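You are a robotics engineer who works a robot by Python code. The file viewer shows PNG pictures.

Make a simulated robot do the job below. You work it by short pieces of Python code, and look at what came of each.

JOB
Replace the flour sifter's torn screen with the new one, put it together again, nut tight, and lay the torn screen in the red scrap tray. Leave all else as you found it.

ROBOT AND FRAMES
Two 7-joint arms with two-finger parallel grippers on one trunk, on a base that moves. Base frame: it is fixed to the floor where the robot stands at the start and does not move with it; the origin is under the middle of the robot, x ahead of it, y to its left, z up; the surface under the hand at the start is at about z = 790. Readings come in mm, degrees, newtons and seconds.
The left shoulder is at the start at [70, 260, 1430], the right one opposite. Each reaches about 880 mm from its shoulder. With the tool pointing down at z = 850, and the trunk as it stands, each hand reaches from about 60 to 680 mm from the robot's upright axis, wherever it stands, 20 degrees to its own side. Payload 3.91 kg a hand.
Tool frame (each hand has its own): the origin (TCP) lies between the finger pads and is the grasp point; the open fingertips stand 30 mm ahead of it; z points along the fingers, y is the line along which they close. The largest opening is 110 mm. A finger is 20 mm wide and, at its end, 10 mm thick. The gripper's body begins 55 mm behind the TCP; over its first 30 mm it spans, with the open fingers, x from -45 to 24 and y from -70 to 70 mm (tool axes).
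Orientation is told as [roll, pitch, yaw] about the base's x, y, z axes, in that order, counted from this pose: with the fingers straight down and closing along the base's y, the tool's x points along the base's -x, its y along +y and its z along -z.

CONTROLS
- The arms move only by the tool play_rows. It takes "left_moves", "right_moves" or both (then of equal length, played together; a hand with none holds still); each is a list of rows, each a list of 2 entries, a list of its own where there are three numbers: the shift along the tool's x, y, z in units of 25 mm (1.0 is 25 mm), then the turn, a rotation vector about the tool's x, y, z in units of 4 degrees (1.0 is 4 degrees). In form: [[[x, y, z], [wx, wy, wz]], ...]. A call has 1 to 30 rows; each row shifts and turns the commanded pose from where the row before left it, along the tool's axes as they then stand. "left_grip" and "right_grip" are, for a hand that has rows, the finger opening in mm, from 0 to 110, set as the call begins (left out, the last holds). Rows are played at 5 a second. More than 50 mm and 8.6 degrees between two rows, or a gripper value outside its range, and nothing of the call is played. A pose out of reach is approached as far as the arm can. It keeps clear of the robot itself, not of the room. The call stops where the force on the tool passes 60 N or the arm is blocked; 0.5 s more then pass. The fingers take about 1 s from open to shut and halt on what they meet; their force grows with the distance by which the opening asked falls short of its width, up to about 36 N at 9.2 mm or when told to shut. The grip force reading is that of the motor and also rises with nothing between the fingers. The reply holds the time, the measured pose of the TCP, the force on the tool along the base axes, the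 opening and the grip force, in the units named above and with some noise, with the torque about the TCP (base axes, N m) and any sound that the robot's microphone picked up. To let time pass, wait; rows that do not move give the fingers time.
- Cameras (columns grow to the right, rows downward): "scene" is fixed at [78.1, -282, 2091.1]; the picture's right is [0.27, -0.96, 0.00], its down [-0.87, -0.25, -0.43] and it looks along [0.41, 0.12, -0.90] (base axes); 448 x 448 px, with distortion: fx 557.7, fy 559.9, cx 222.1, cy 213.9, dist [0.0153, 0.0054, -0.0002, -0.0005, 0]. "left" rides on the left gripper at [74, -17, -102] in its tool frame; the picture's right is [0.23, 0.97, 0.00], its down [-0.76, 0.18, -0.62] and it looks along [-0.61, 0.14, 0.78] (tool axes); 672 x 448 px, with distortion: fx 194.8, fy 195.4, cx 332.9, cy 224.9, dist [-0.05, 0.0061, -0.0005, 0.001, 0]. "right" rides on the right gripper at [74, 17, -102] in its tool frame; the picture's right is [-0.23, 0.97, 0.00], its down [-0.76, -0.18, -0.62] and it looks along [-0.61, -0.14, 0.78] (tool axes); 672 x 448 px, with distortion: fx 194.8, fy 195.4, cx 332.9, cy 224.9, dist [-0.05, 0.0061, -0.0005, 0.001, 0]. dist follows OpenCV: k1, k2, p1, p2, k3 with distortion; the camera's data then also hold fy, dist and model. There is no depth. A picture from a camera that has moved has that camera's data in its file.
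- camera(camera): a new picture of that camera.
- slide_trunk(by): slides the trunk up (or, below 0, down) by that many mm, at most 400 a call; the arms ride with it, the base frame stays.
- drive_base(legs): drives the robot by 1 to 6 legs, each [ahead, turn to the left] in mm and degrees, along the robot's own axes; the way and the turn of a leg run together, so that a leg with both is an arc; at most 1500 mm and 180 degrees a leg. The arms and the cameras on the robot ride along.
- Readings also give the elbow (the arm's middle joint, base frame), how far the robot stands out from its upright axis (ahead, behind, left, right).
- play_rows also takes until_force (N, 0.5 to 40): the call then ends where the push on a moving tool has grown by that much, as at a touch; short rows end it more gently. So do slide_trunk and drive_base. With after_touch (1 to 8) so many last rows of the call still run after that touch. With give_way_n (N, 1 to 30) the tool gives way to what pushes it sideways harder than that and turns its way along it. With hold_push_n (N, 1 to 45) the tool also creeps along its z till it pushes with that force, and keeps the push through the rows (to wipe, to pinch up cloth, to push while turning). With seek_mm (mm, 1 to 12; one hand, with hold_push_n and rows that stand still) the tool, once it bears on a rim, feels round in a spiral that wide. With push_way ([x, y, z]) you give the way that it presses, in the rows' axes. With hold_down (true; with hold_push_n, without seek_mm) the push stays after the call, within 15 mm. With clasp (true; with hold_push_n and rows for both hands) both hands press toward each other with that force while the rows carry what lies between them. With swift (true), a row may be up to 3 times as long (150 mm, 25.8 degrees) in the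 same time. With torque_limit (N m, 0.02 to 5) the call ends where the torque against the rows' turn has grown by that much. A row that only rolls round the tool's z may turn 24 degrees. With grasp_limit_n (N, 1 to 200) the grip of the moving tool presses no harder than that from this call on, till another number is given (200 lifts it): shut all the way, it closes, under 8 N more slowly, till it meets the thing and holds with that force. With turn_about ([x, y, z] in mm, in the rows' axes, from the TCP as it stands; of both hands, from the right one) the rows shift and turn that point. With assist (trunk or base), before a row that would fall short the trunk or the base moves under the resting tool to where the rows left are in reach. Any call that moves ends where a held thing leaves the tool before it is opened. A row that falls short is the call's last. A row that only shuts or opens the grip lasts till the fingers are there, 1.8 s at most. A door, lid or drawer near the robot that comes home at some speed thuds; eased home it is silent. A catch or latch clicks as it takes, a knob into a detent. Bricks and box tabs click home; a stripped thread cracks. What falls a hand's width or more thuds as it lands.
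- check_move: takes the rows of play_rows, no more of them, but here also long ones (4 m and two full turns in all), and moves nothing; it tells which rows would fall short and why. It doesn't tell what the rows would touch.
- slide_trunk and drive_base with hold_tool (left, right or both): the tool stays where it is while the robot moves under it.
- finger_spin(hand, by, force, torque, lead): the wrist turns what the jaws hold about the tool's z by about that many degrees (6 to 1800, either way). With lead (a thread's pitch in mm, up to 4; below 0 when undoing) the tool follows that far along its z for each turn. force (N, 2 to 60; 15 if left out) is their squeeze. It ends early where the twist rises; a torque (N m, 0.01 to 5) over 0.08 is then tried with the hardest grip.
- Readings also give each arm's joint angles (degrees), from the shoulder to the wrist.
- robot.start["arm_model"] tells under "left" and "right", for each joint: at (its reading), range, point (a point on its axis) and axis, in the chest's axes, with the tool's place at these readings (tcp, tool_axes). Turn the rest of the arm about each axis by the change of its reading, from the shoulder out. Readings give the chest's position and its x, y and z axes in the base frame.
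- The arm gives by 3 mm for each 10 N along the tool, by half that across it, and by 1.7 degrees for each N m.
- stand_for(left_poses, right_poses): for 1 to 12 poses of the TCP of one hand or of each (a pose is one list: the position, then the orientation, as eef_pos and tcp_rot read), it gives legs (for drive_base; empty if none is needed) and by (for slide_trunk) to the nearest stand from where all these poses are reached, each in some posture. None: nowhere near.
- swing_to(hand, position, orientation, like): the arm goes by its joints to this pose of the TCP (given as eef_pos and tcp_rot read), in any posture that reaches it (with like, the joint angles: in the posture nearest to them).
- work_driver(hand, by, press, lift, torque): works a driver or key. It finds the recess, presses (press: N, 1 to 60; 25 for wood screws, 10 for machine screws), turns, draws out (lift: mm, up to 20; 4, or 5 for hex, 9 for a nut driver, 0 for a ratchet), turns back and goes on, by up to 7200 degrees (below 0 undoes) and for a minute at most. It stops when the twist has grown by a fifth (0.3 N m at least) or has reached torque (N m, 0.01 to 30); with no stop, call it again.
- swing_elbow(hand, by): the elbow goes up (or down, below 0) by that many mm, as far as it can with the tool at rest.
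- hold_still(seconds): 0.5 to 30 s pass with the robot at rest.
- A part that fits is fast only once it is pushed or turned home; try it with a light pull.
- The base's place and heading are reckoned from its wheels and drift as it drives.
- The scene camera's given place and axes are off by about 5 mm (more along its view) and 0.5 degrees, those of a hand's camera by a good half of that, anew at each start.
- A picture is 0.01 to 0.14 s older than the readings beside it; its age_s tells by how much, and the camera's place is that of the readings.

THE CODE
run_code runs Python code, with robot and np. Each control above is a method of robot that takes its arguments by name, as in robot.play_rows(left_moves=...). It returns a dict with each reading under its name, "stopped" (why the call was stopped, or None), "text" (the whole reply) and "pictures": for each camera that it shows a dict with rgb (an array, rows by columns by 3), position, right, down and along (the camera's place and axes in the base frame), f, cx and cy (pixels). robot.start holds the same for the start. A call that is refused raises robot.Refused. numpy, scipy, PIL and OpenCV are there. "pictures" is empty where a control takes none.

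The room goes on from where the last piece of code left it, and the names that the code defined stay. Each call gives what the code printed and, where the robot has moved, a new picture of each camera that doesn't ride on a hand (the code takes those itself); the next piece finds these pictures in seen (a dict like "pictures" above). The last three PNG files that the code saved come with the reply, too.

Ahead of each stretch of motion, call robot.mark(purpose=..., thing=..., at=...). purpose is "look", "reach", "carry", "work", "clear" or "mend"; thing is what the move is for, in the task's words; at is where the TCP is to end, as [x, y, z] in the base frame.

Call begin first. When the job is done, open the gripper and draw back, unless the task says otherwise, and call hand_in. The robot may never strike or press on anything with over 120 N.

Request:
begin()

```text
The code runs in /workdir/runs/start0.
time_s: 0.0
left_eef_pos: [508.4, 378.1, 984.5]
left_tcp_rot: [-0.1, 0.0, 0.1]
left_ft_force: [0.4, -0.2, -0.4]
left_torque: [0.02, 0.0, -0.02]
left_grip_width: 110.3
left_grasp_force: 0.1
left_joint angles: [72.1, 46.3, -97.5, 86.1, -68.7, -10.8, 128.5]
left_elbow: [338.8, 515.3, 1339.2]
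right_eef_pos: [517.9, -64.3, 992.4]
right_tcp_rot: [0.0, -0.1, -0.1]
right_ft_force: [-0.2, 0.8, -0.2]
right_torque: [0.0, -0.01, 0.01]
right_grip_width: 110.1
right_grasp_force: 0.1
right_joint angles: [24.0, -8.1, -25.8, 85.9, 9.8, -111.2, 17.7]
right_elbow: [248.0, -193.4, 1099.6]
trunk travel left (down, up): [-940.0, 0.0]
robot x, y, heading: [-1.2, -0.5, 0.2]
stands out: [576.0, 284.0, 587.0, 324.0]
chest position: [0.4, 0.4, 1430.6]
chest axes: [[1.0, 0.0, -0.0002], [0.0, 1.0, -0.0002], [0.0002, 0.0002, 1.0]]
at 0 s; pictures: scene
```

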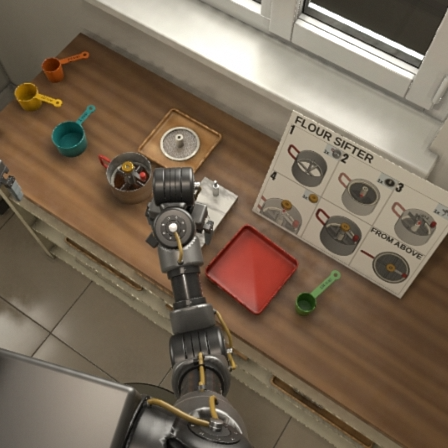

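```python
from PIL import Image
import cv2, json
print(robot.start.keys())
print(robot.start['text'])
print(robot.start['arm_model'])
P={}
for c in ['scene','left','right']:
    r=robot.camera(camera=c)
    p=r['pictures'][c]
    P[c]=p
    print(c,{k:v for k,v in p.items() if k!='rgb'})
    im=Image.fromarray(p['rgb'])
    s=3 if c=='scene' else 2
    im.resize((im.width*s,im.height*s),Image.LANCZOS).save(f'{c}.png')
```

```text
dict_keys(['stopped', 'text', 'time_s', 'left_eef_pos', 'left_tcp_rot', 'left_ft_force', 'left_torque', 'left_grip_width', 'left_grasp_force', 'left_joint angles', 'left_elbow', 'right_eef_pos', 'right_tcp_rot', 'right_ft_force', 'right_torque', 'right_grip_width', 'right_grasp_force', 'right_joint angles', 'right_elbow', 'trunk travel left (down, up)', 'robot x, y, heading', 'stands out', 'chest position', 'chest axes', 'pictures', 'arm_model'])
time_s: 0.0
left_eef_pos: [508.4, 378.1, 984.5]
left_tcp_rot: [-0.1, 0.0, 0.1]
left_ft_force: [0.4, -0.2, -0.4]
left_torque: [0.02, 0.0, -0.02]
left_grip_width: 110.3
left_grasp_force: 0.1
left_joint angles: [72.1, 46.3, -97.5, 86.1, -68.7, -10.8, 128.5]
left_elbow: [338.8, 515.3, 1339.2]
right_eef_pos: [517.9, -64.3, 992.4]
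right_tcp_rot: [0.0, -0.1, -0.1]
right_ft_force: [-0.2, 0.8, -0.2]
right_torque: [0.0, -0.01, 0.01]
right_grip_width: 110.1
right_grasp_force: 0.1
right_joint angles: [24.0, -8.1, -25.8, 85.9, 9.8, -111.2, 17.7]
right_elbow: [248.0, -193.4, 1099.6]
trunk travel left (down, up): [-940.0, 0.0]
robot x, y, heading: [-1.2, -0.5, 0.2]
stands out: [576.0, 284.0, 587.0, 324.0]
chest position: [0.4, 0.4, 1430.6]
chest axes: [[1.0, 0.0, -0.0002], [0.0, 1.0, -0.0002], [0.0002, 0.0002, 1.0]]
{'left': {'at': [72.11, 46.32, -97.46, 86.05, -68.66, -10.83, 128.53], 'range': [[-66.0, 170.0], [-23.0, 147.0], [-147.0, 147.0], [2.0, 144.0], [-84.0, 84.0], [-115.0, 115.0], [-172.0, 172.0]], 'point': [[69.8, 187.5, 0.1], [69.8, 259.9, 0.1], [144.4, 342.0, -23.9], [338.4, 512.3, -90.7], [516.6, 389.2, -179.5], [507.5, 377.8, -255.7], [507.5, 377.8, -310.7]], 'axis': [[0.0, -1.0, -0.0002], [0.307, -0.0002, 0.9517], [-0.6573, -0.7232, 0.2119], [-0.3938, 0.0898, -0.9148], [-0.6115, -0.7686, 0.1878], [-0.7825, 0.6226, 0.0003], [0.0001, -0.0003, 1.0]], 'slides': [False, False, False, False, False, False, False], 'tcp': [507.5, 377.9, -445.7], 'tool_axes': [[-1.0, -0.0003, 0.0001], [-0.0003, 1.0, 0.0003], [-0.0001, 0.0003, -1.0]]}, 'right': {'at': [24.03, -8.15, -25.84, 85.9, 9.76, -111.24, 17.68], 'range': [[-66.0, 170.0], [-23.0, 147.0], [-147.0, 147.0], [2.0, 144.0], [-84.0, 84.0], [-115.0, 115.0], [-172.0, 172.0]], 'point': [[69.8, -188.0, 0.1], [69.8, -260.4, 0.0], [115.5, -244.3, -102.6], [247.1, -193.3, -328.9], [448.9, -87.7, -274.9], [517.7, -65.7, -246.7], [517.7, -65.7, -301.7]], 'axis': [[0.0, -1.0, -0.0002], [-0.9132, 0.0001, -0.4074], [0.4033, 0.1419, -0.904], [0.4501, -0.8909, 0.0609], [0.3453, 0.1107, -0.9319], [0.3039, -0.9527, -0.0006], [0.0002, 0.0007, -1.0]], 'slides': [False, False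, False, False, False, False, False], 'tcp': [517.8, -65.6, -436.7], 'tool_axes': [[-1.0, -0.0001, -0.0002], [-0.0001, 1.0, 0.0007], [0.0002, 0.0007, -1.0]]}}
scene {'position': array([  78.1, -282. , 2091.1]), 'right': array([ 0.2723, -0.9622,  0.    ]), 'down': array([-0.869 , -0.2459, -0.4293]), 'along': array([ 0.4131,  0.1169, -0.9032]), 'f': 557.7, 'cx': 222.1, 'cy': 213.9, 'fy': 559.9, 'dist': array([ 0.0153,  0.0054, -0.0002, -0.0005,  0.    ]), 'model': 'radial', 'age_s': 0.117}
left {'position': array([ 434.5,  359.8, 1086.2]), 'right': array([-2.269e-01,  9.739e-01, -9.000e-04]), 'down': array([0.7623, 0.1782, 0.6222]), 'along': array([ 0.6061,  0.1405, -0.7829]), 'f': 194.8, 'cx': 332.9, 'cy': 224.9, 'fy': 195.4, 'dist': array([-0.05  ,  0.0061, -0.0005,  0.001 ,  0.    ]), 'model': 'radial', 'age_s': 0.025}
right {'position': array([ 444.1,  -47.5, 1094.2]), 'right': array([0.2272, 0.9739, 0.    ]), 'down': array([ 0.7616, -0.1777,  0.6232]), 'along': array([ 0.6069, -0.1416, -0.7821]), 'f': 194.8, 'cx': 332.9, 'cy': 224.9, 'fy': 195.4, 'dist': array([-0.05  ,  0.0061, -0.0005,  0.001 ,  0.    ]), 'model': 'radial', 'age_s': 0.033}
at 0 s; pictures: scene.png, left.png, right.png
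```

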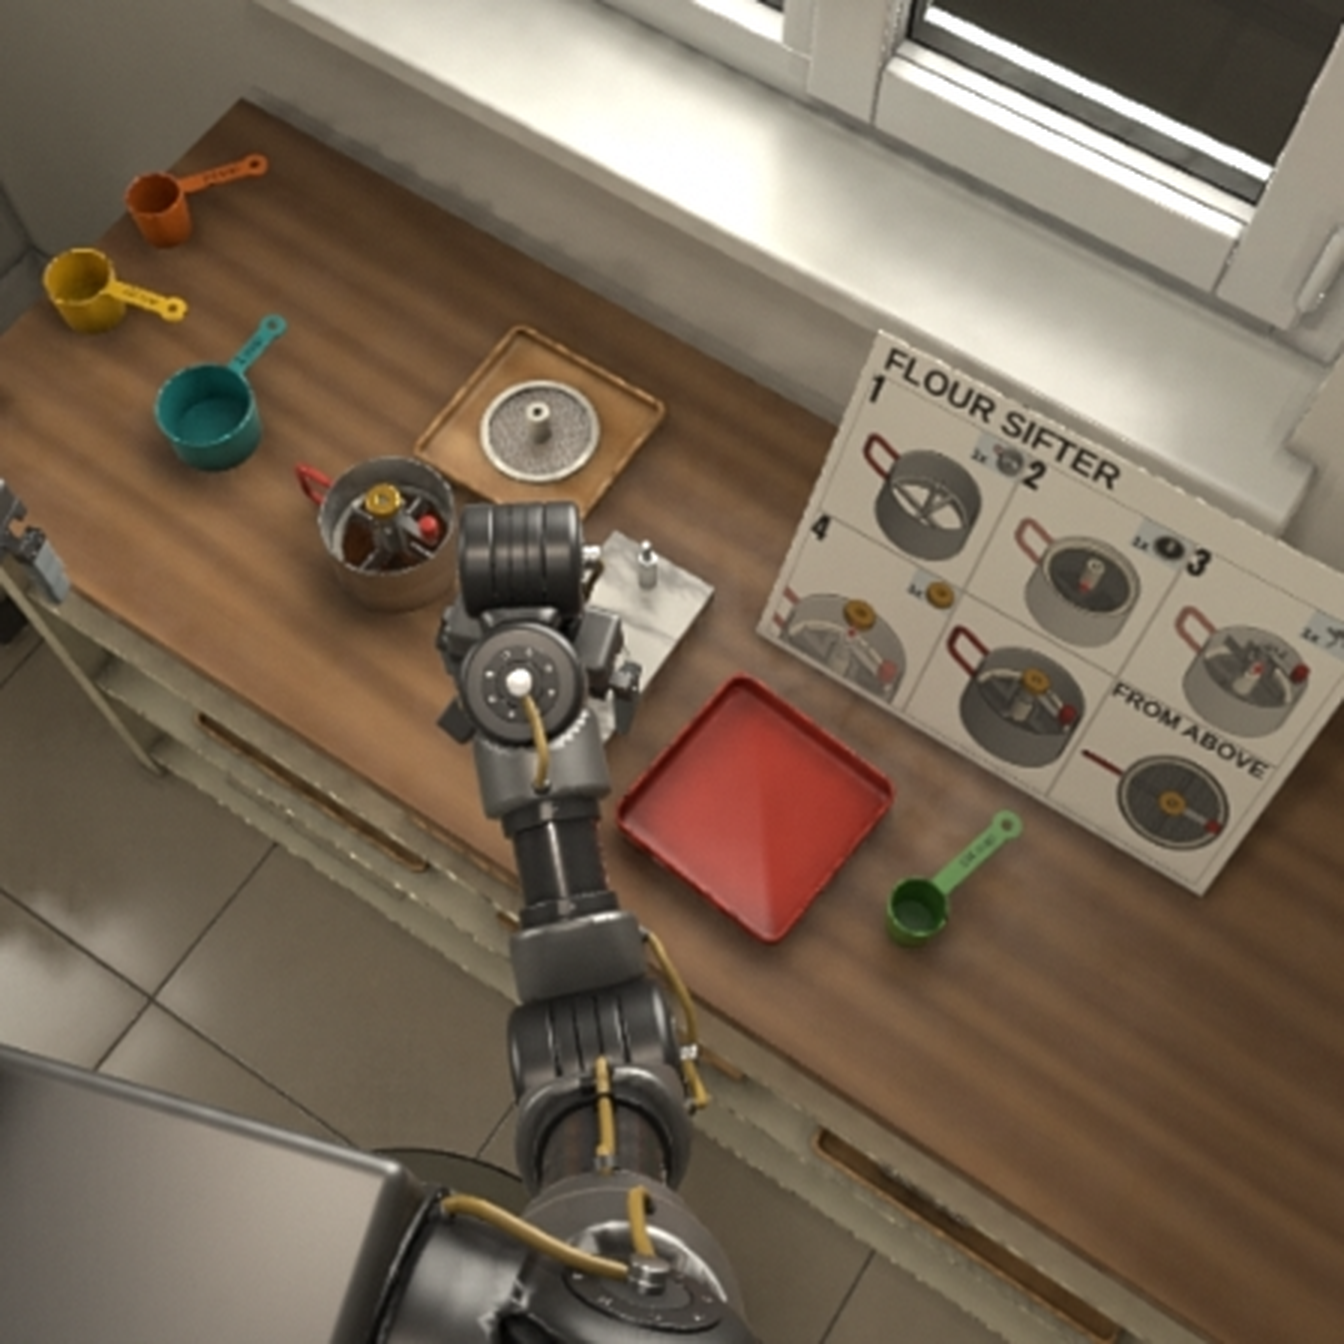

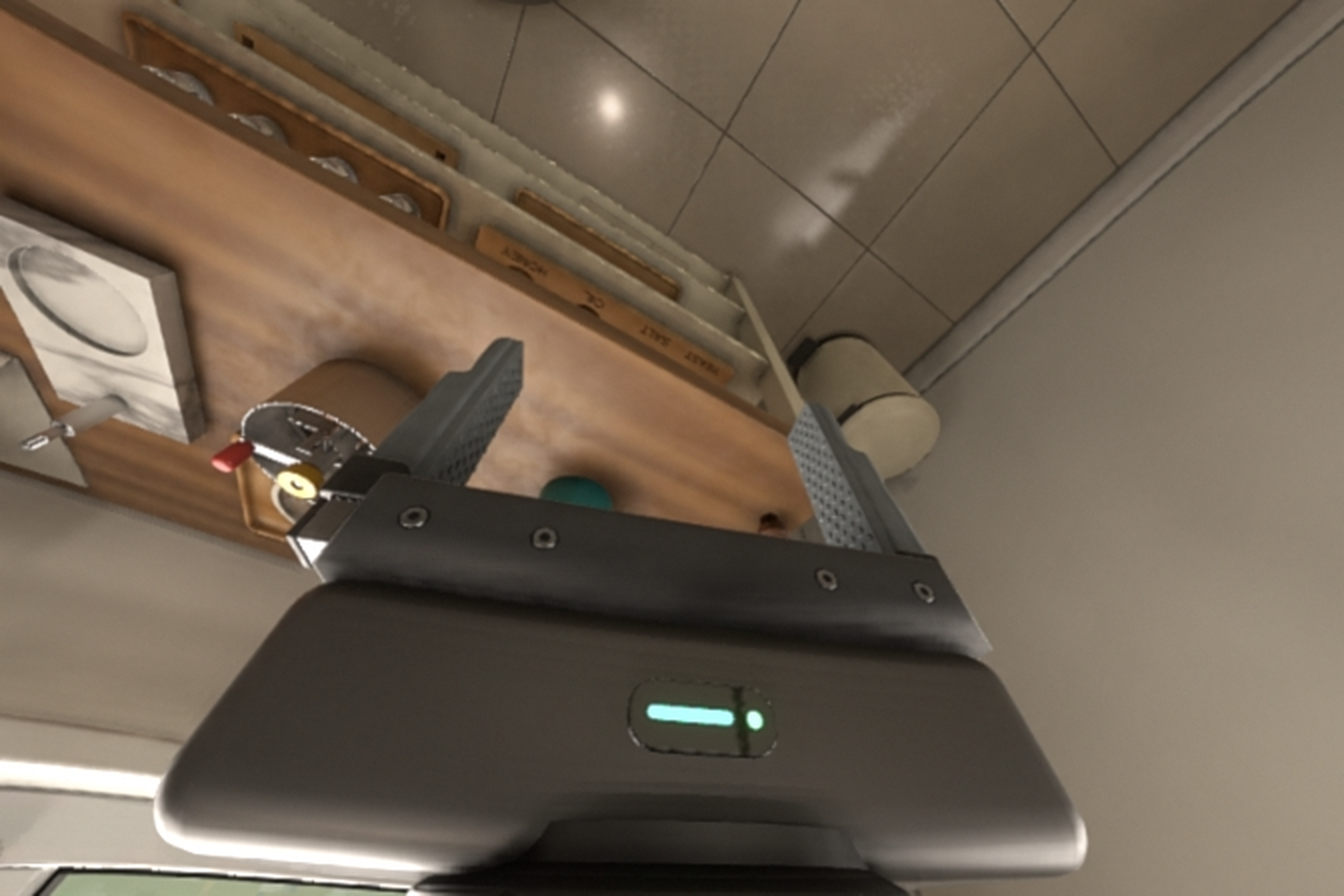

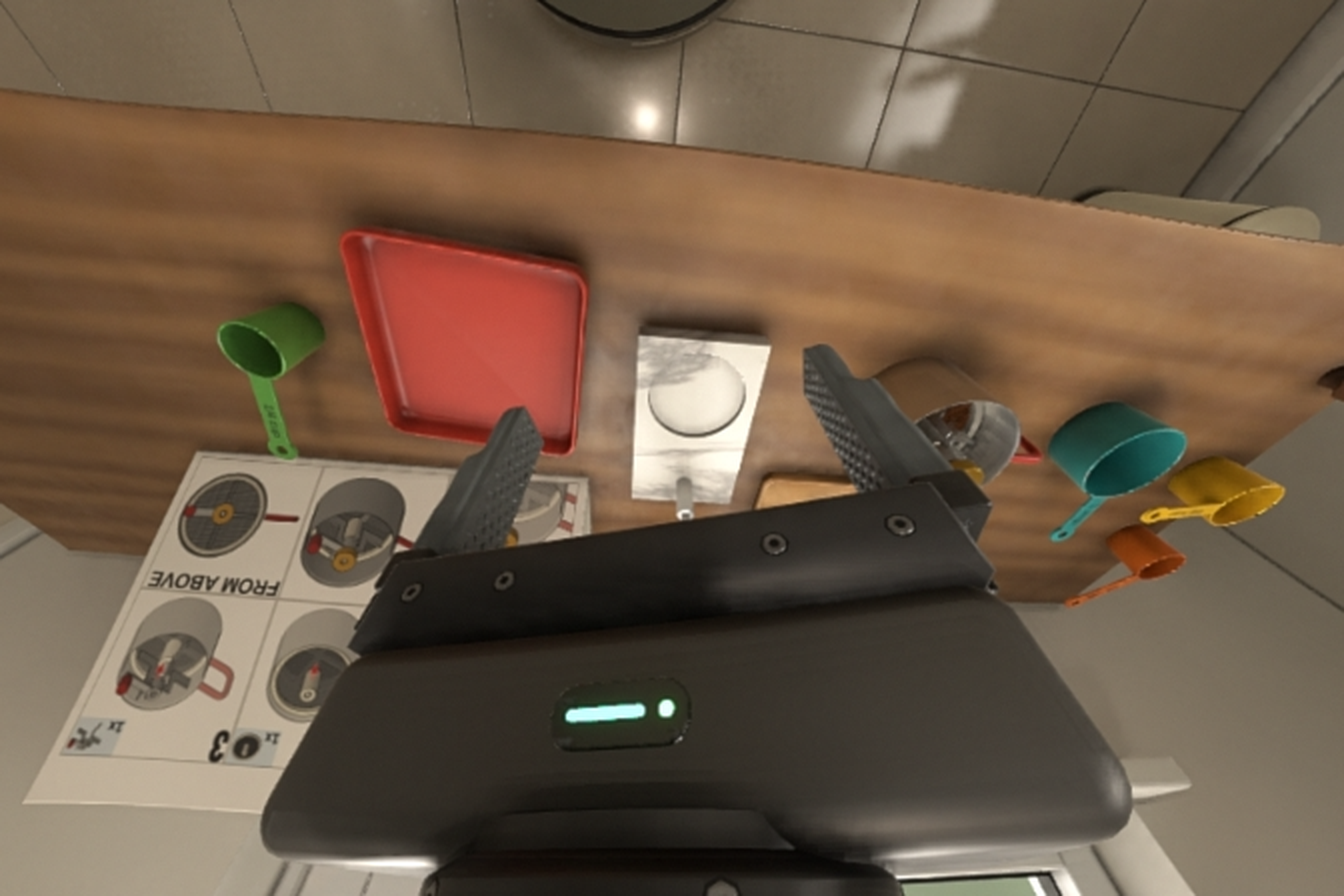

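```python
def grab(c,n=4):
    ims=[]
    for i in range(n):
        p=robot.camera(camera=c)['pictures'][c]
        ims.append(p['rgb'].astype(np.float32))
    p=dict(p); p['rgb']=np.clip(np.mean(ims,0),0,255).astype(np.uint8)
    return p
def crop(p,box,s,name,grid=0,rot=False):
    x0,y0,x1,y1=box
    im=Image.fromarray(p['rgb']).crop(box).resize(((x1-x0)*s,(y1-y0)*s),Image.BICUBIC)
    if grid:
        from PIL import ImageDraw
        d=ImageDraw.Draw(im)
        for x in range((x0//grid+1)*grid,x1,grid):
            X=(x-x0+0.5)*s
            d.line([(X,0),(X,8)],fill=(0,255,255)); d.text((X+2,8),str(x),fill=(0,255,255))
        for y in range((y0//grid+1)*grid,y1,grid):
            Y=(y-y0+0.5)*s
            d.line([(0,Y),(8,Y)],fill=(0,255,255)); d.text((10,Y-4),str(y),fill=(0,255,255))
    if rot: im=im.rotate(180)
    im.save(name)
    return im
def K(p): return np.array([[p['f'],0,p['cx']],[0,p['fy'],p['cy']],[0,0,1]])
def RM(p):
    R=np.array([p['right'],p['down'],p['along']],float)
    U,S,Vt=np.linalg.svd(R); return U@Vt
def ray(p,u,v):
    n=cv2.undistortPointsIter(np.array([[[u,v]]],float),K(p),np.array(p['dist'],float),None,None,(3,100,1e-9))[0,0]
    d=RM(p).T@np.array([n[0],n[1],1]); return d/np.linalg.norm(d)
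def onz(p,u,v,z):
    d=ray(p,u,v); o=np.array(p['position'],float); return o+d*(z-o[2])/d[2]
def proj(p,X):
    X=np.atleast_2d(np.array(X,float))
    Xc=(X-np.array(p['position']))@RM(p).T
    uv,_=cv2.projectPoints(Xc,np.zeros(3),np.zeros(3),K(p),np.array(p['dist'],float))
    return uv[:,0,:]
def tri(obs):
    A=np.zeros((3,3));b=np.zeros(3)
    for p,u,v in obs:
        d=ray(p,u,v);M=np.eye(3)-np.outer(d,d);A+=M;b+=M@np.array(p['position'])
    X=np.linalg.solve(A,b)
    return X,[np.round(proj(p,X)[0]-[u,v],1) for p,u,v in obs]
S0=grab('scene',6);L0=grab('left',6);R0=grab('right',6)
crop(S0,(245,100,448,305),6,'a.png')
crop(S0,(90,100,250,250),8,'b.png',10)
crop(L0,(0,90,230,290),6,'c.png',10)
```

```text
at 0 s; pictures: a.png, b.png, c.png
```

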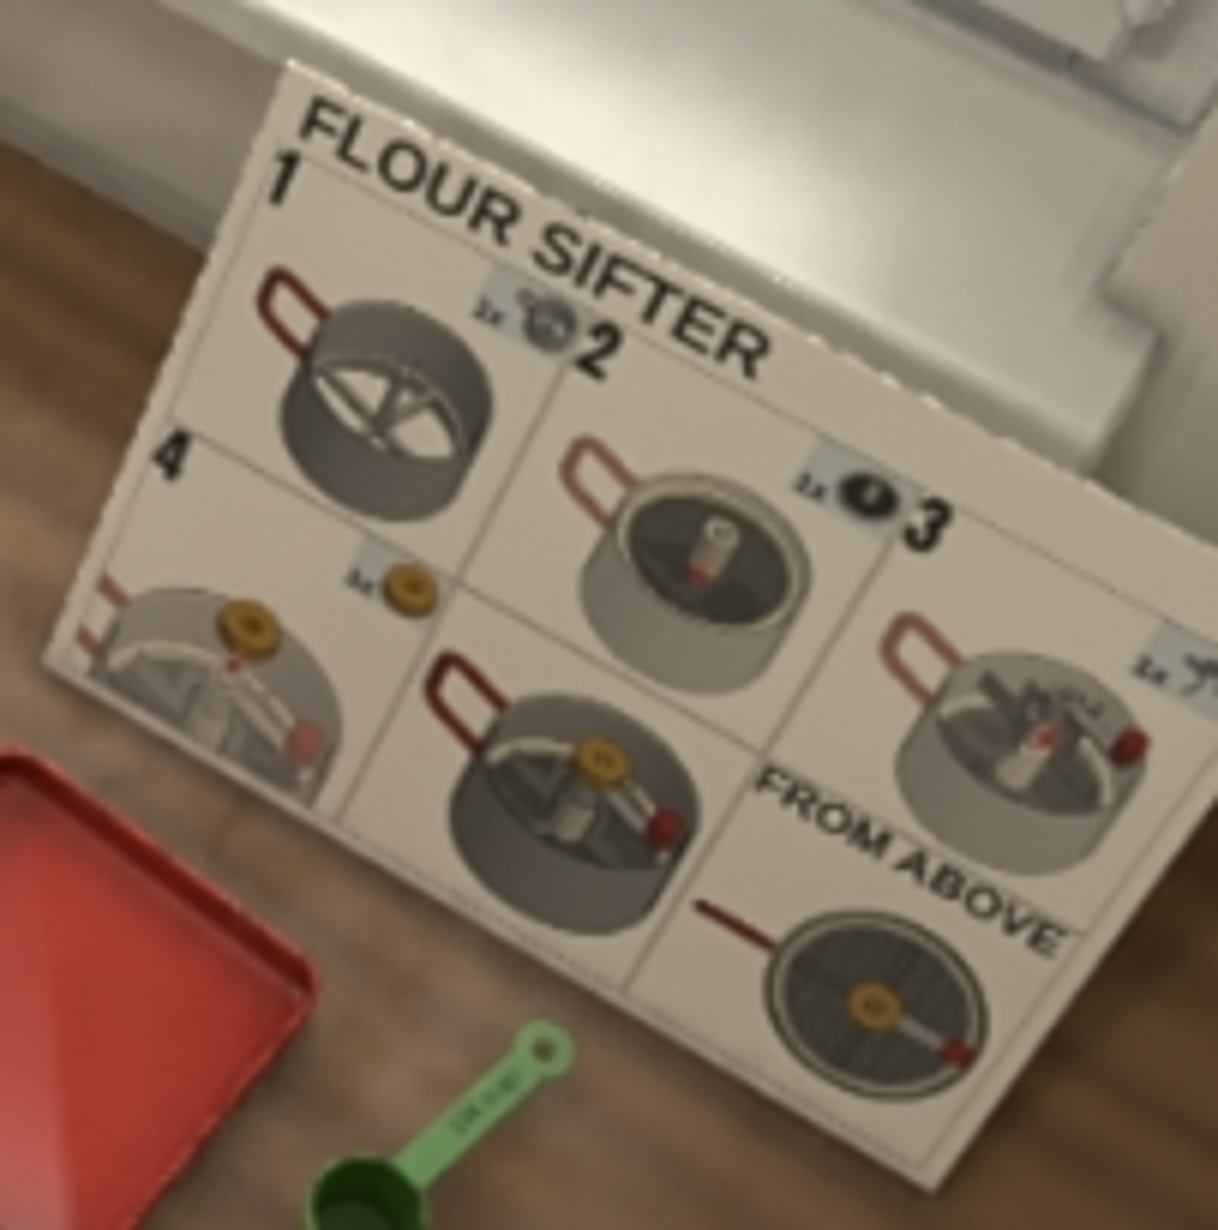

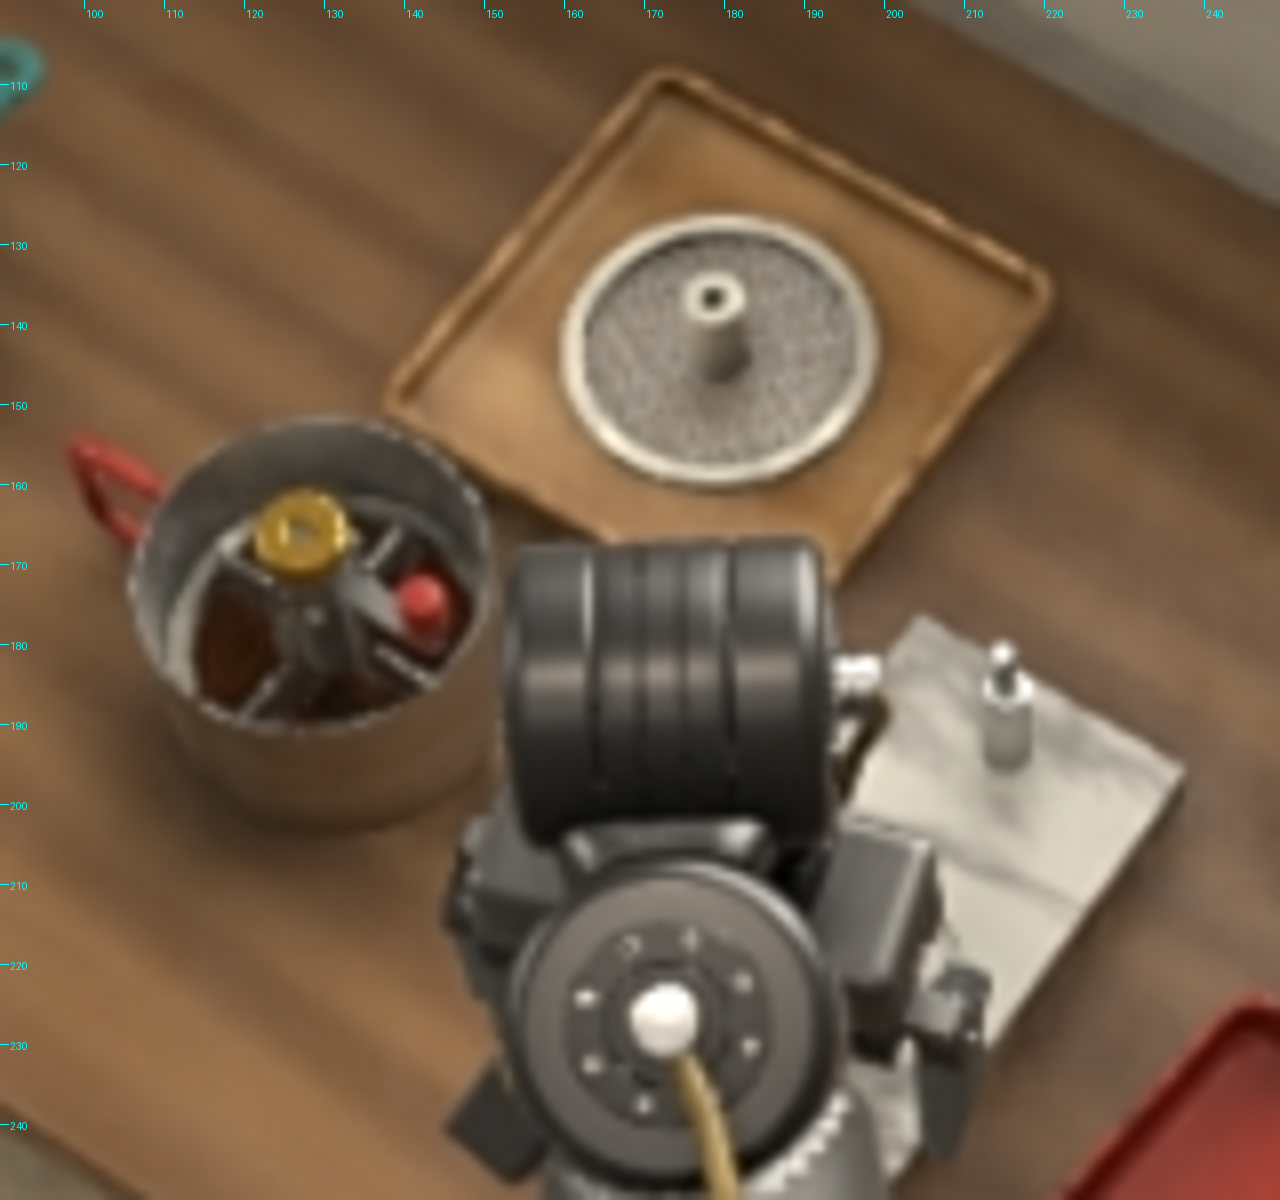

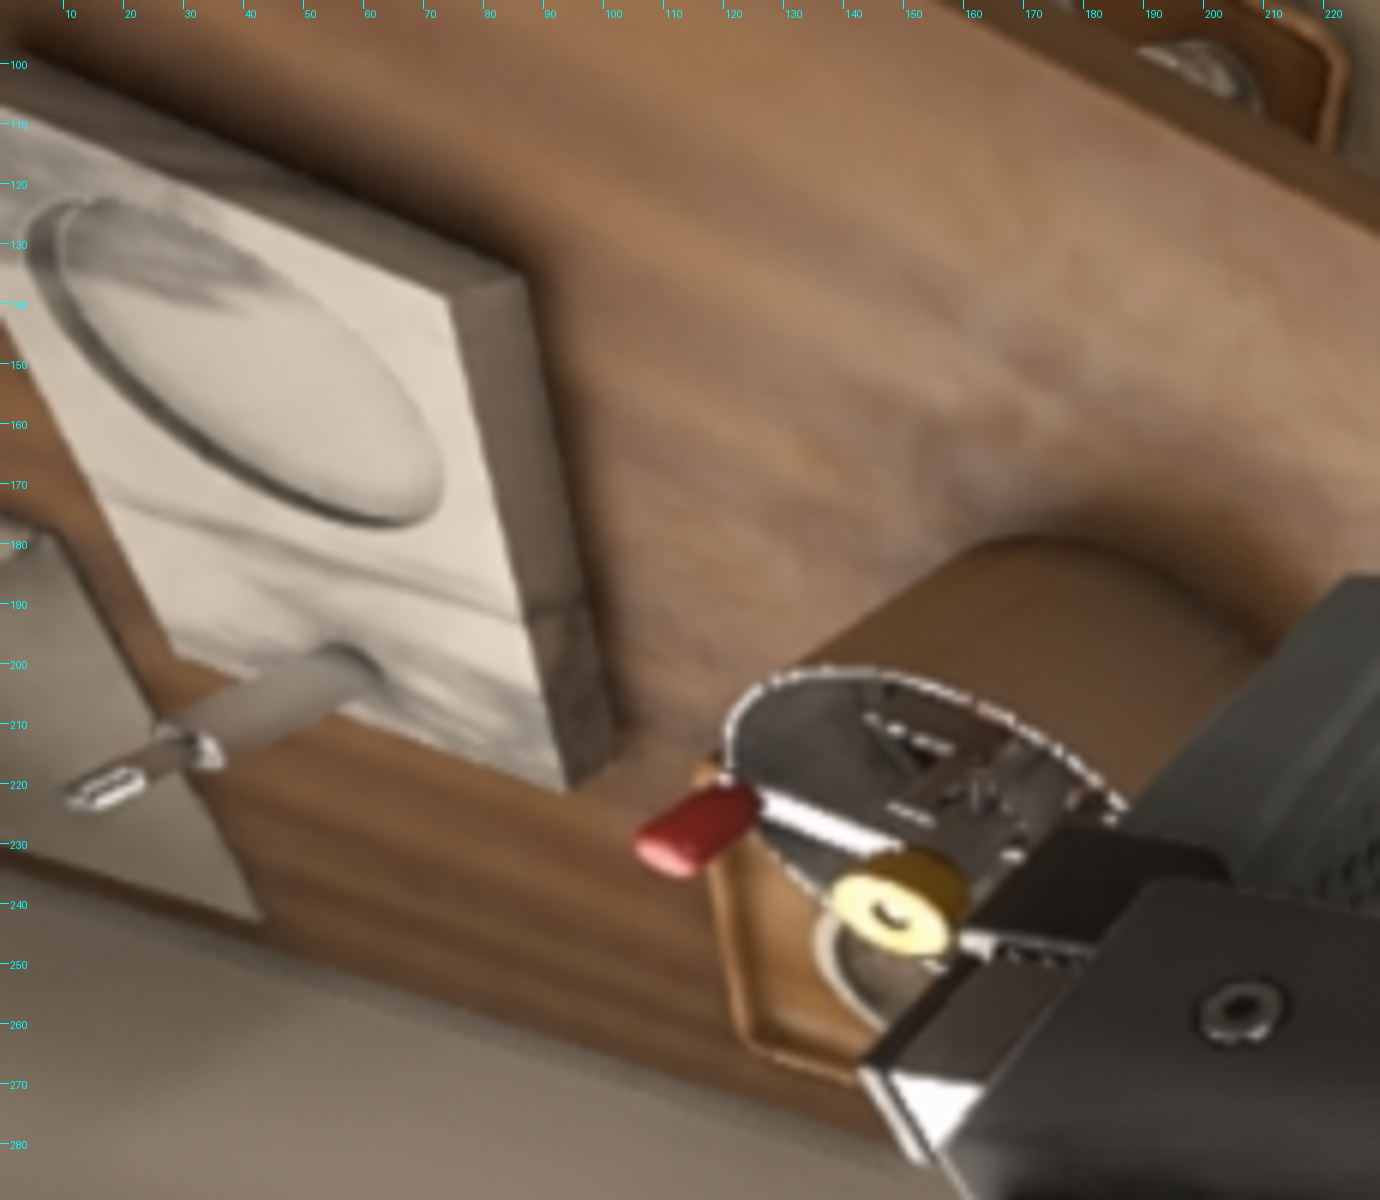

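```python
crop(R0,(300,150,540,280),6,'a.png',10)
crop(R0,(10,215,300,410),5,'b.png',0,rot=True)
crop(S0,(92,140,162,210),16,'c.png',5)
print('nut',tri([(S0,127,165.8),(L0,148,241.5)]))
print('knob',tri([(S0,142.3,174.5),(L0,110.5,231.5)]))
print('peg top',tri([(S0,214.7,181),(L0,13,222.5),(R0,342.3,259)]))
print('peg shoulder',tri([(S0,215.2,185.3),(L0,31,214),(R0,342,256)]))
print('corner',tri([(S0,204.5,176.3),(L0,94,221.5),(R0,365.5,251.5)]))
print('corner',tri([(S0,237.5,195.5),(L0,28.5,198.5),(R0,315.5,248.5)]))
print('corner',tri([(L0,74,139),(R0,385,172.5)]))
```

```text
nut (array([687.47260111, 135.52312204, 886.71963007]), [array([0.3, 1.6]), array([0.8, 2.6])])
knob (array([673.50986958,  90.27745381, 890.65078749]), [array([0.1, 1.2]), array([0.6, 2.1])])
peg top (array([709.94553188, -87.07707694, 869.15648792]), [array([1.2, 3.7]), array([ 3.1, -0.9]), array([3. , 5.3])])
peg shoulder (array([712.03853833, -88.06670247, 850.16430785]), [array([1.3, 2.4]), array([0.2, 1.4]), array([2.5, 1. ])])
corner (array([752.62844711, -45.78881522, 808.09233561]), [array([1. , 1.9]), array([0.3, 1.8]), array([1.4, 0.2])])
corner (array([ 720.298932  , -144.5230354 ,  809.13130886]), [array([1.1, 2.2]), array([-0.5,  1.6]), array([2.1, 0.5])])
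corner (array([584.22355085,   3.72289541, 804.59405809]), [array([0. , 0.5]), array([-0.1, -0.5])])
at 0 s; pictures: a.png, b.png, c.png
```

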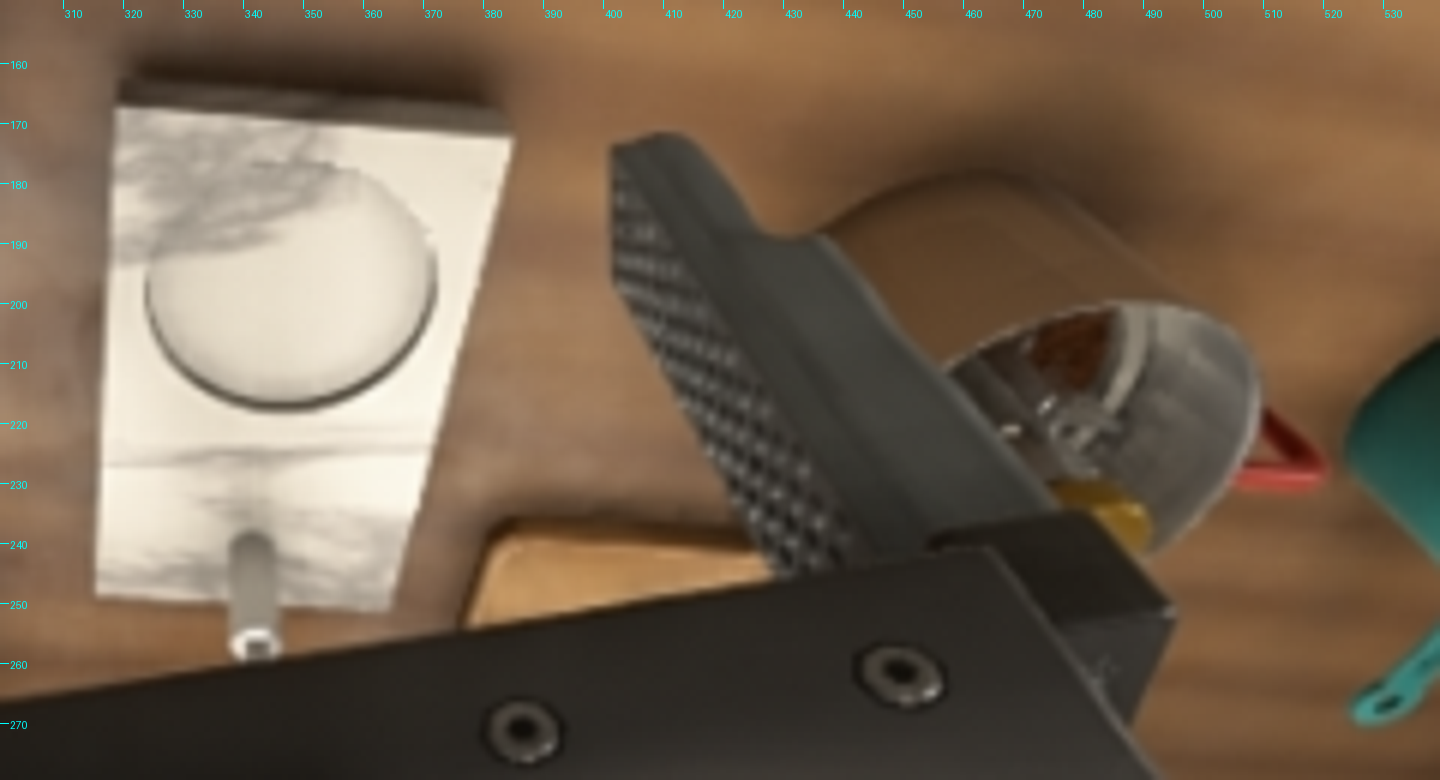

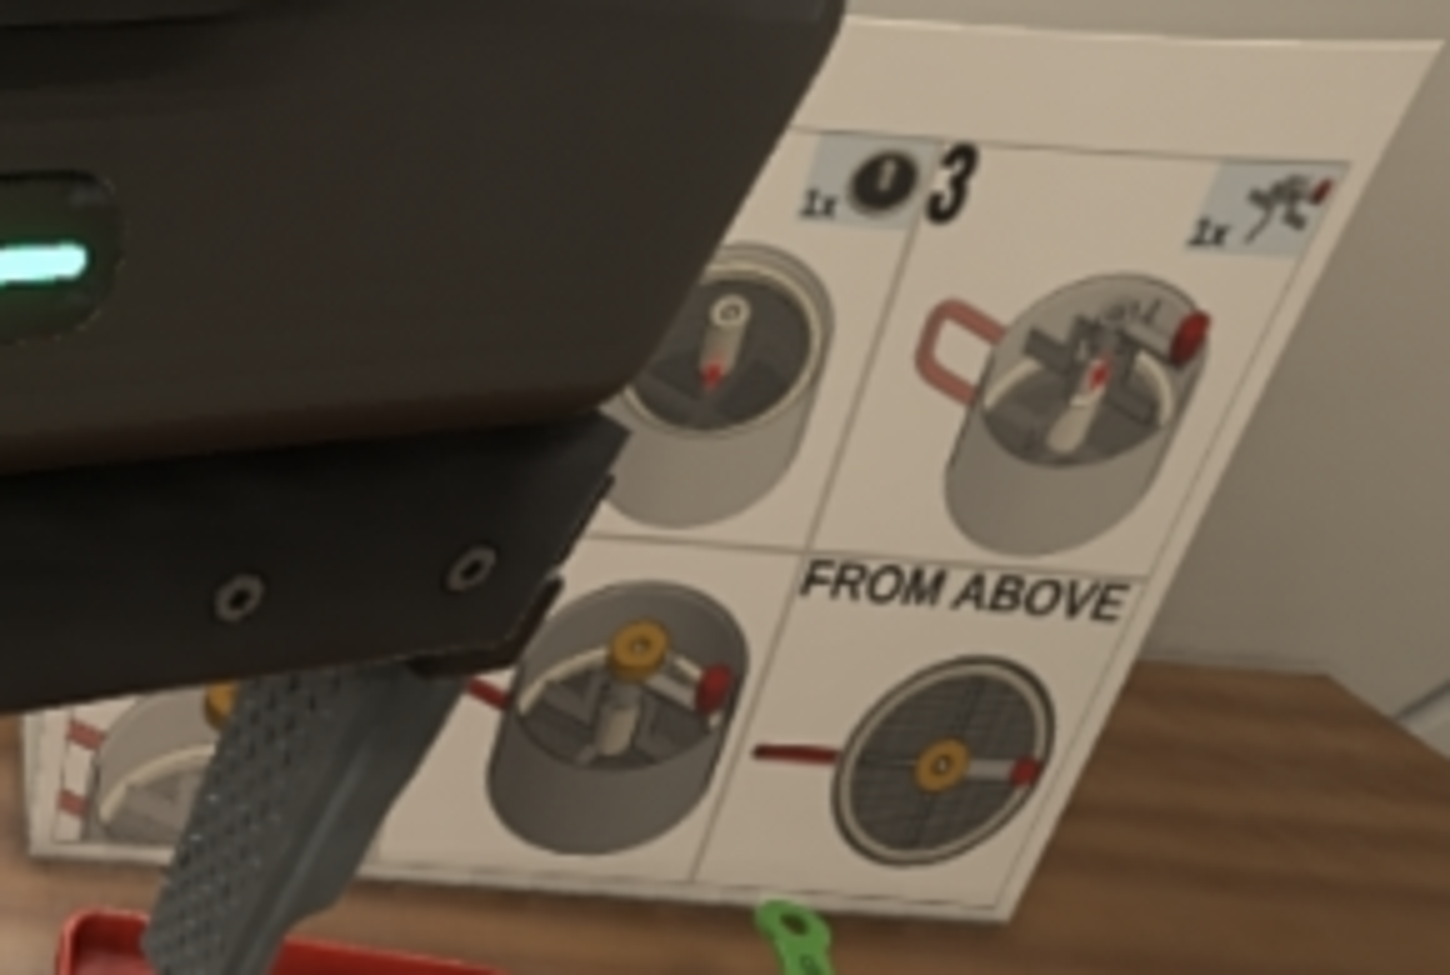

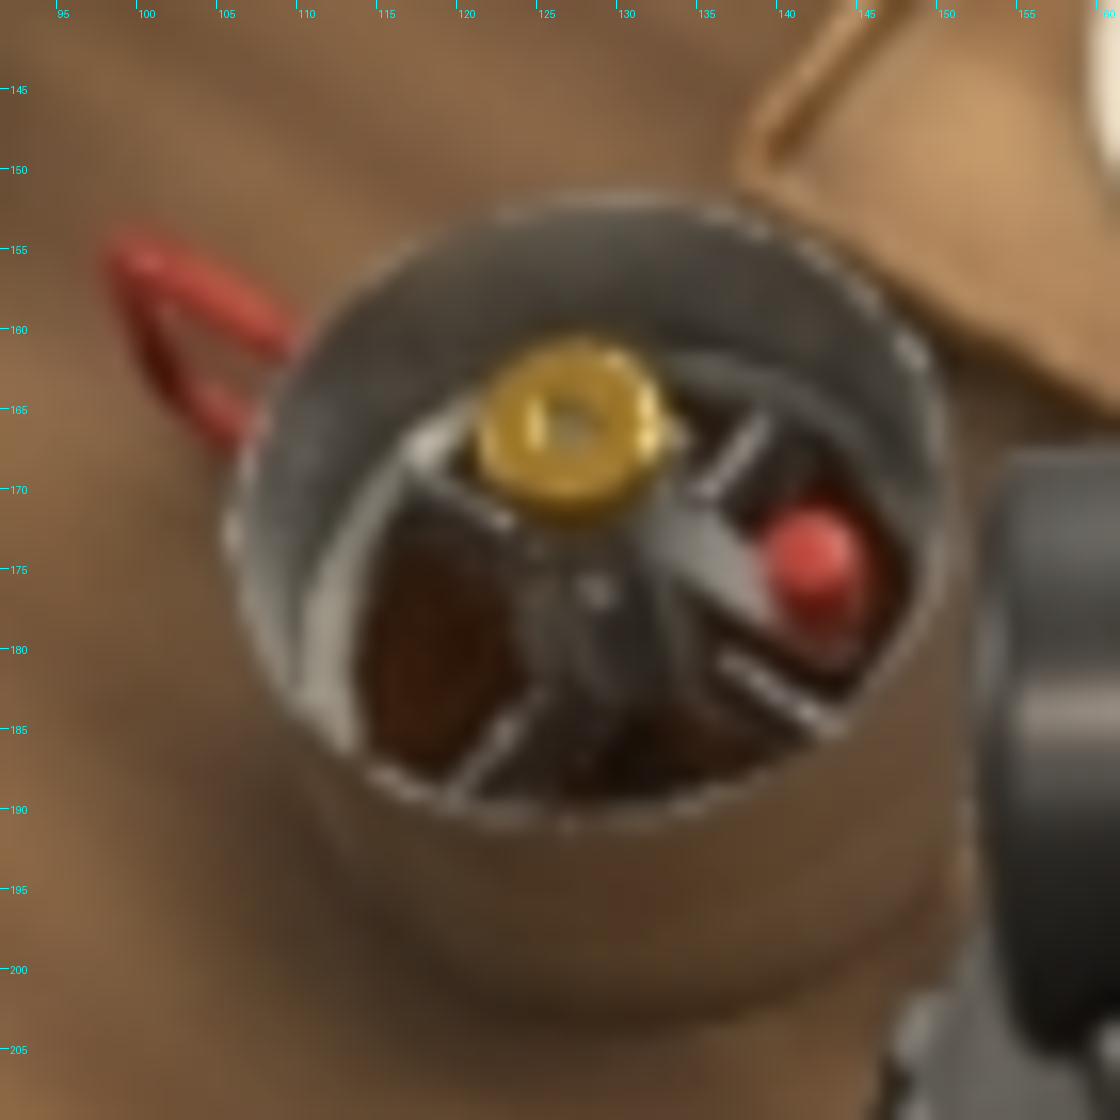

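```python
np.set_printoptions(precision=1,suppress=True)
print('counter edge',[onz(R0,u,v,790) for u,v in [(10,46),(250,64),(400,79),(600,108)]])
print('counter edge S',[onz(S0,u,v,790) for u,v in [(10,192),(170,289),(240,331),(440,447)]])
print('base',[onz(R0,u,v,z) for z in (30,150,250) for u,v in [(270,2),(317,21),(362,2)]])
print('new screen', onz(S0,179.5,143.2,798), onz(S0,160,143.2,798),onz(S0,199.2,143.2,798))
for z in (820,830,840): print(onz(S0,178.7,136.5,z))
print('red tray',[onz(S0,u/3,v/3,805) for u,v in [(740,672),(897,800),(772,945),(612,815)]])
print('red tray R',[onz(R0,u/2,v/2,805) for u,v in [(578,456),(392,430),(338,228),(590,262)]])
print('teal',tri([(S0,68.5,135.3),(R0,564,230.5)]))
print('teal handle',tri([(S0,90.7,108.3),(R0,529,267)]))
print('yellow',tri([(S0,26,92),(R0,623.5,252.5)]))
print('handle tip',tri([(S0,98.7,155.5),(R0,519.5,227.5)]))
print('handle root',tri([(S0,109.5,161.5),(R0,506.5,228)]))
print('dish',[onz(R0,u,v,805) for u,v in [(323.5,198),(372,195),(349,175.5),(346,217.5)]])
from scipy.optimize import least_squares
def circ(c,r,n=200):
    t=np.linspace(0,2*np.pi,n,endpoint=False)
    return np.c_[c[0]+r*np.cos(t),c[1]+r*np.sin(t),np.full(n,c[2])]
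def fitcirc(obs,x0):
    def f(x):
        res=[]
        for p,pts in obs:
            for u,v in pts:
                q=onz(p,u,v,x[2]); res.append(np.hypot(q[0]-x[0],q[1]-x[1])-x[3])
        return res
    s=least_squares(f,x0); return s.x,np.array(s.fun)
def c2(pts,x0,y0,s): return [(x0+a/s-0.5,y0+b/s-0.5) for a,b in pts]
rimS=c2([(230,535),(290,355),(420,240),(620,195),(830,260),(915,350),(945,480),(900,640),(750,780),(570,822),(390,778),(275,670)],92,140,16)
rimL=c2([(728,750),(760,690),(850,670),(985,710),(1070,755),(1120,812),(810,890)],0,90,6)
rimR=c2([(950,368),(1040,320),(1140,303),(1220,325),(1258,385),(1240,465),(1160,548)],300,150,6)
print(fitcirc([(S0,rimS),(L0,rimL),(R0,rimR)],[685,135,860,54]))
print(fitcirc([(L0,rimL),(R0,rimR)],[685,135,860,54]))
```

```text
counter edge [array([ 317.2, -426.8,  790. ]), array([ 409.9, -145. ,  790. ]), array([468.4,  34.7, 790. ]), array([559.1, 319.1, 790. ])]
counter edge S [array([582.6, 439.2, 790. ]), array([445.3, -46.7, 790. ]), array([ 392.8, -236.7,  790. ]), array([ 269.4, -714.4,  790. ])]
base [array([ 168.3, -229. ,   30. ]), array([262.9, -70.2,  30. ]), array([249.9, 109.6,  30. ]), array([ 199.4, -208.5,  150. ]), array([283.3, -67.7, 150. ]), array([271.8,  91.9, 150. ]), array([ 225.3, -191.5,  250. ]), array([300.4, -65.5, 250. ]), array([290. ,  77.1, 250. ])]
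new screen [842.7  55.2 798. ] [828.2 106.4 798. ] [857.3   3.5 798. ]
[849.3  58.  820. ]
[843.2  55.3 830. ]
[837.2  52.6 840. ]
red tray [array([ 656.1, -183.1,  805. ]), array([ 580.7, -335.1,  805. ]), array([ 436.7, -266.6,  805. ]), array([ 505.2, -115.4,  805. ])]
red tray R [array([ 656.7, -184.1,  805. ]), array([ 587.4, -344.2,  805. ]), array([ 431.7, -272.9,  805. ]), array([ 495. , -113.4,  805. ])]
teal (array([774.3, 344.9, 818.3]), [array([ 0.6, -0.4]), array([ 0.8, -0.8])])
teal handle (array([872.5, 315. , 822.7]), [array([ 1.8, -0.7]), array([ 2.3, -1.3])])
yellow (array([871.3, 509.6, 825.7]), [array([ 0.7, -0.6]), array([ 1.1, -0.9])])
handle tip (array([732.6, 238.9, 828.2]), [array([ 0.8, -0.5]), array([ 1.2, -1.1])])
handle root (array([715.4, 201. , 841. ]), [array([ 0.4, -0.2]), array([ 0.6, -0.5])])
dish [array([ 607.7, -102.2,  805. ]), array([620.6, -20.6, 805. ]), array([577.2, -52.4, 805. ]), array([657.1, -72.4, 805. ])]
(array([691.7, 134.4, 856.5,  56.4]), array([ 4.9,  6.1,  6.5,  4.2,  0.9, -1.1, -4.3, -5.8, -4.4, -2.7, -0.3,
        2. ,  4. ,  4.2,  3.6,  0.3,  0.5, -4.1,  1.9,  2.6,  2.5,  0.4,
       -2.6, -5.5, -6.6, -7. ]))
(array([689.7, 129.5, 855.7,  55.5]), array([ 0.1,  0.5,  1.1,  0.2,  2.2, -0.8,  0.4, -1.8, -0.4, -0.3, -0.6,
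       -0.7,  0.2, -0.2]))
at 0 s; pictures: none, as the robot has not moved
```

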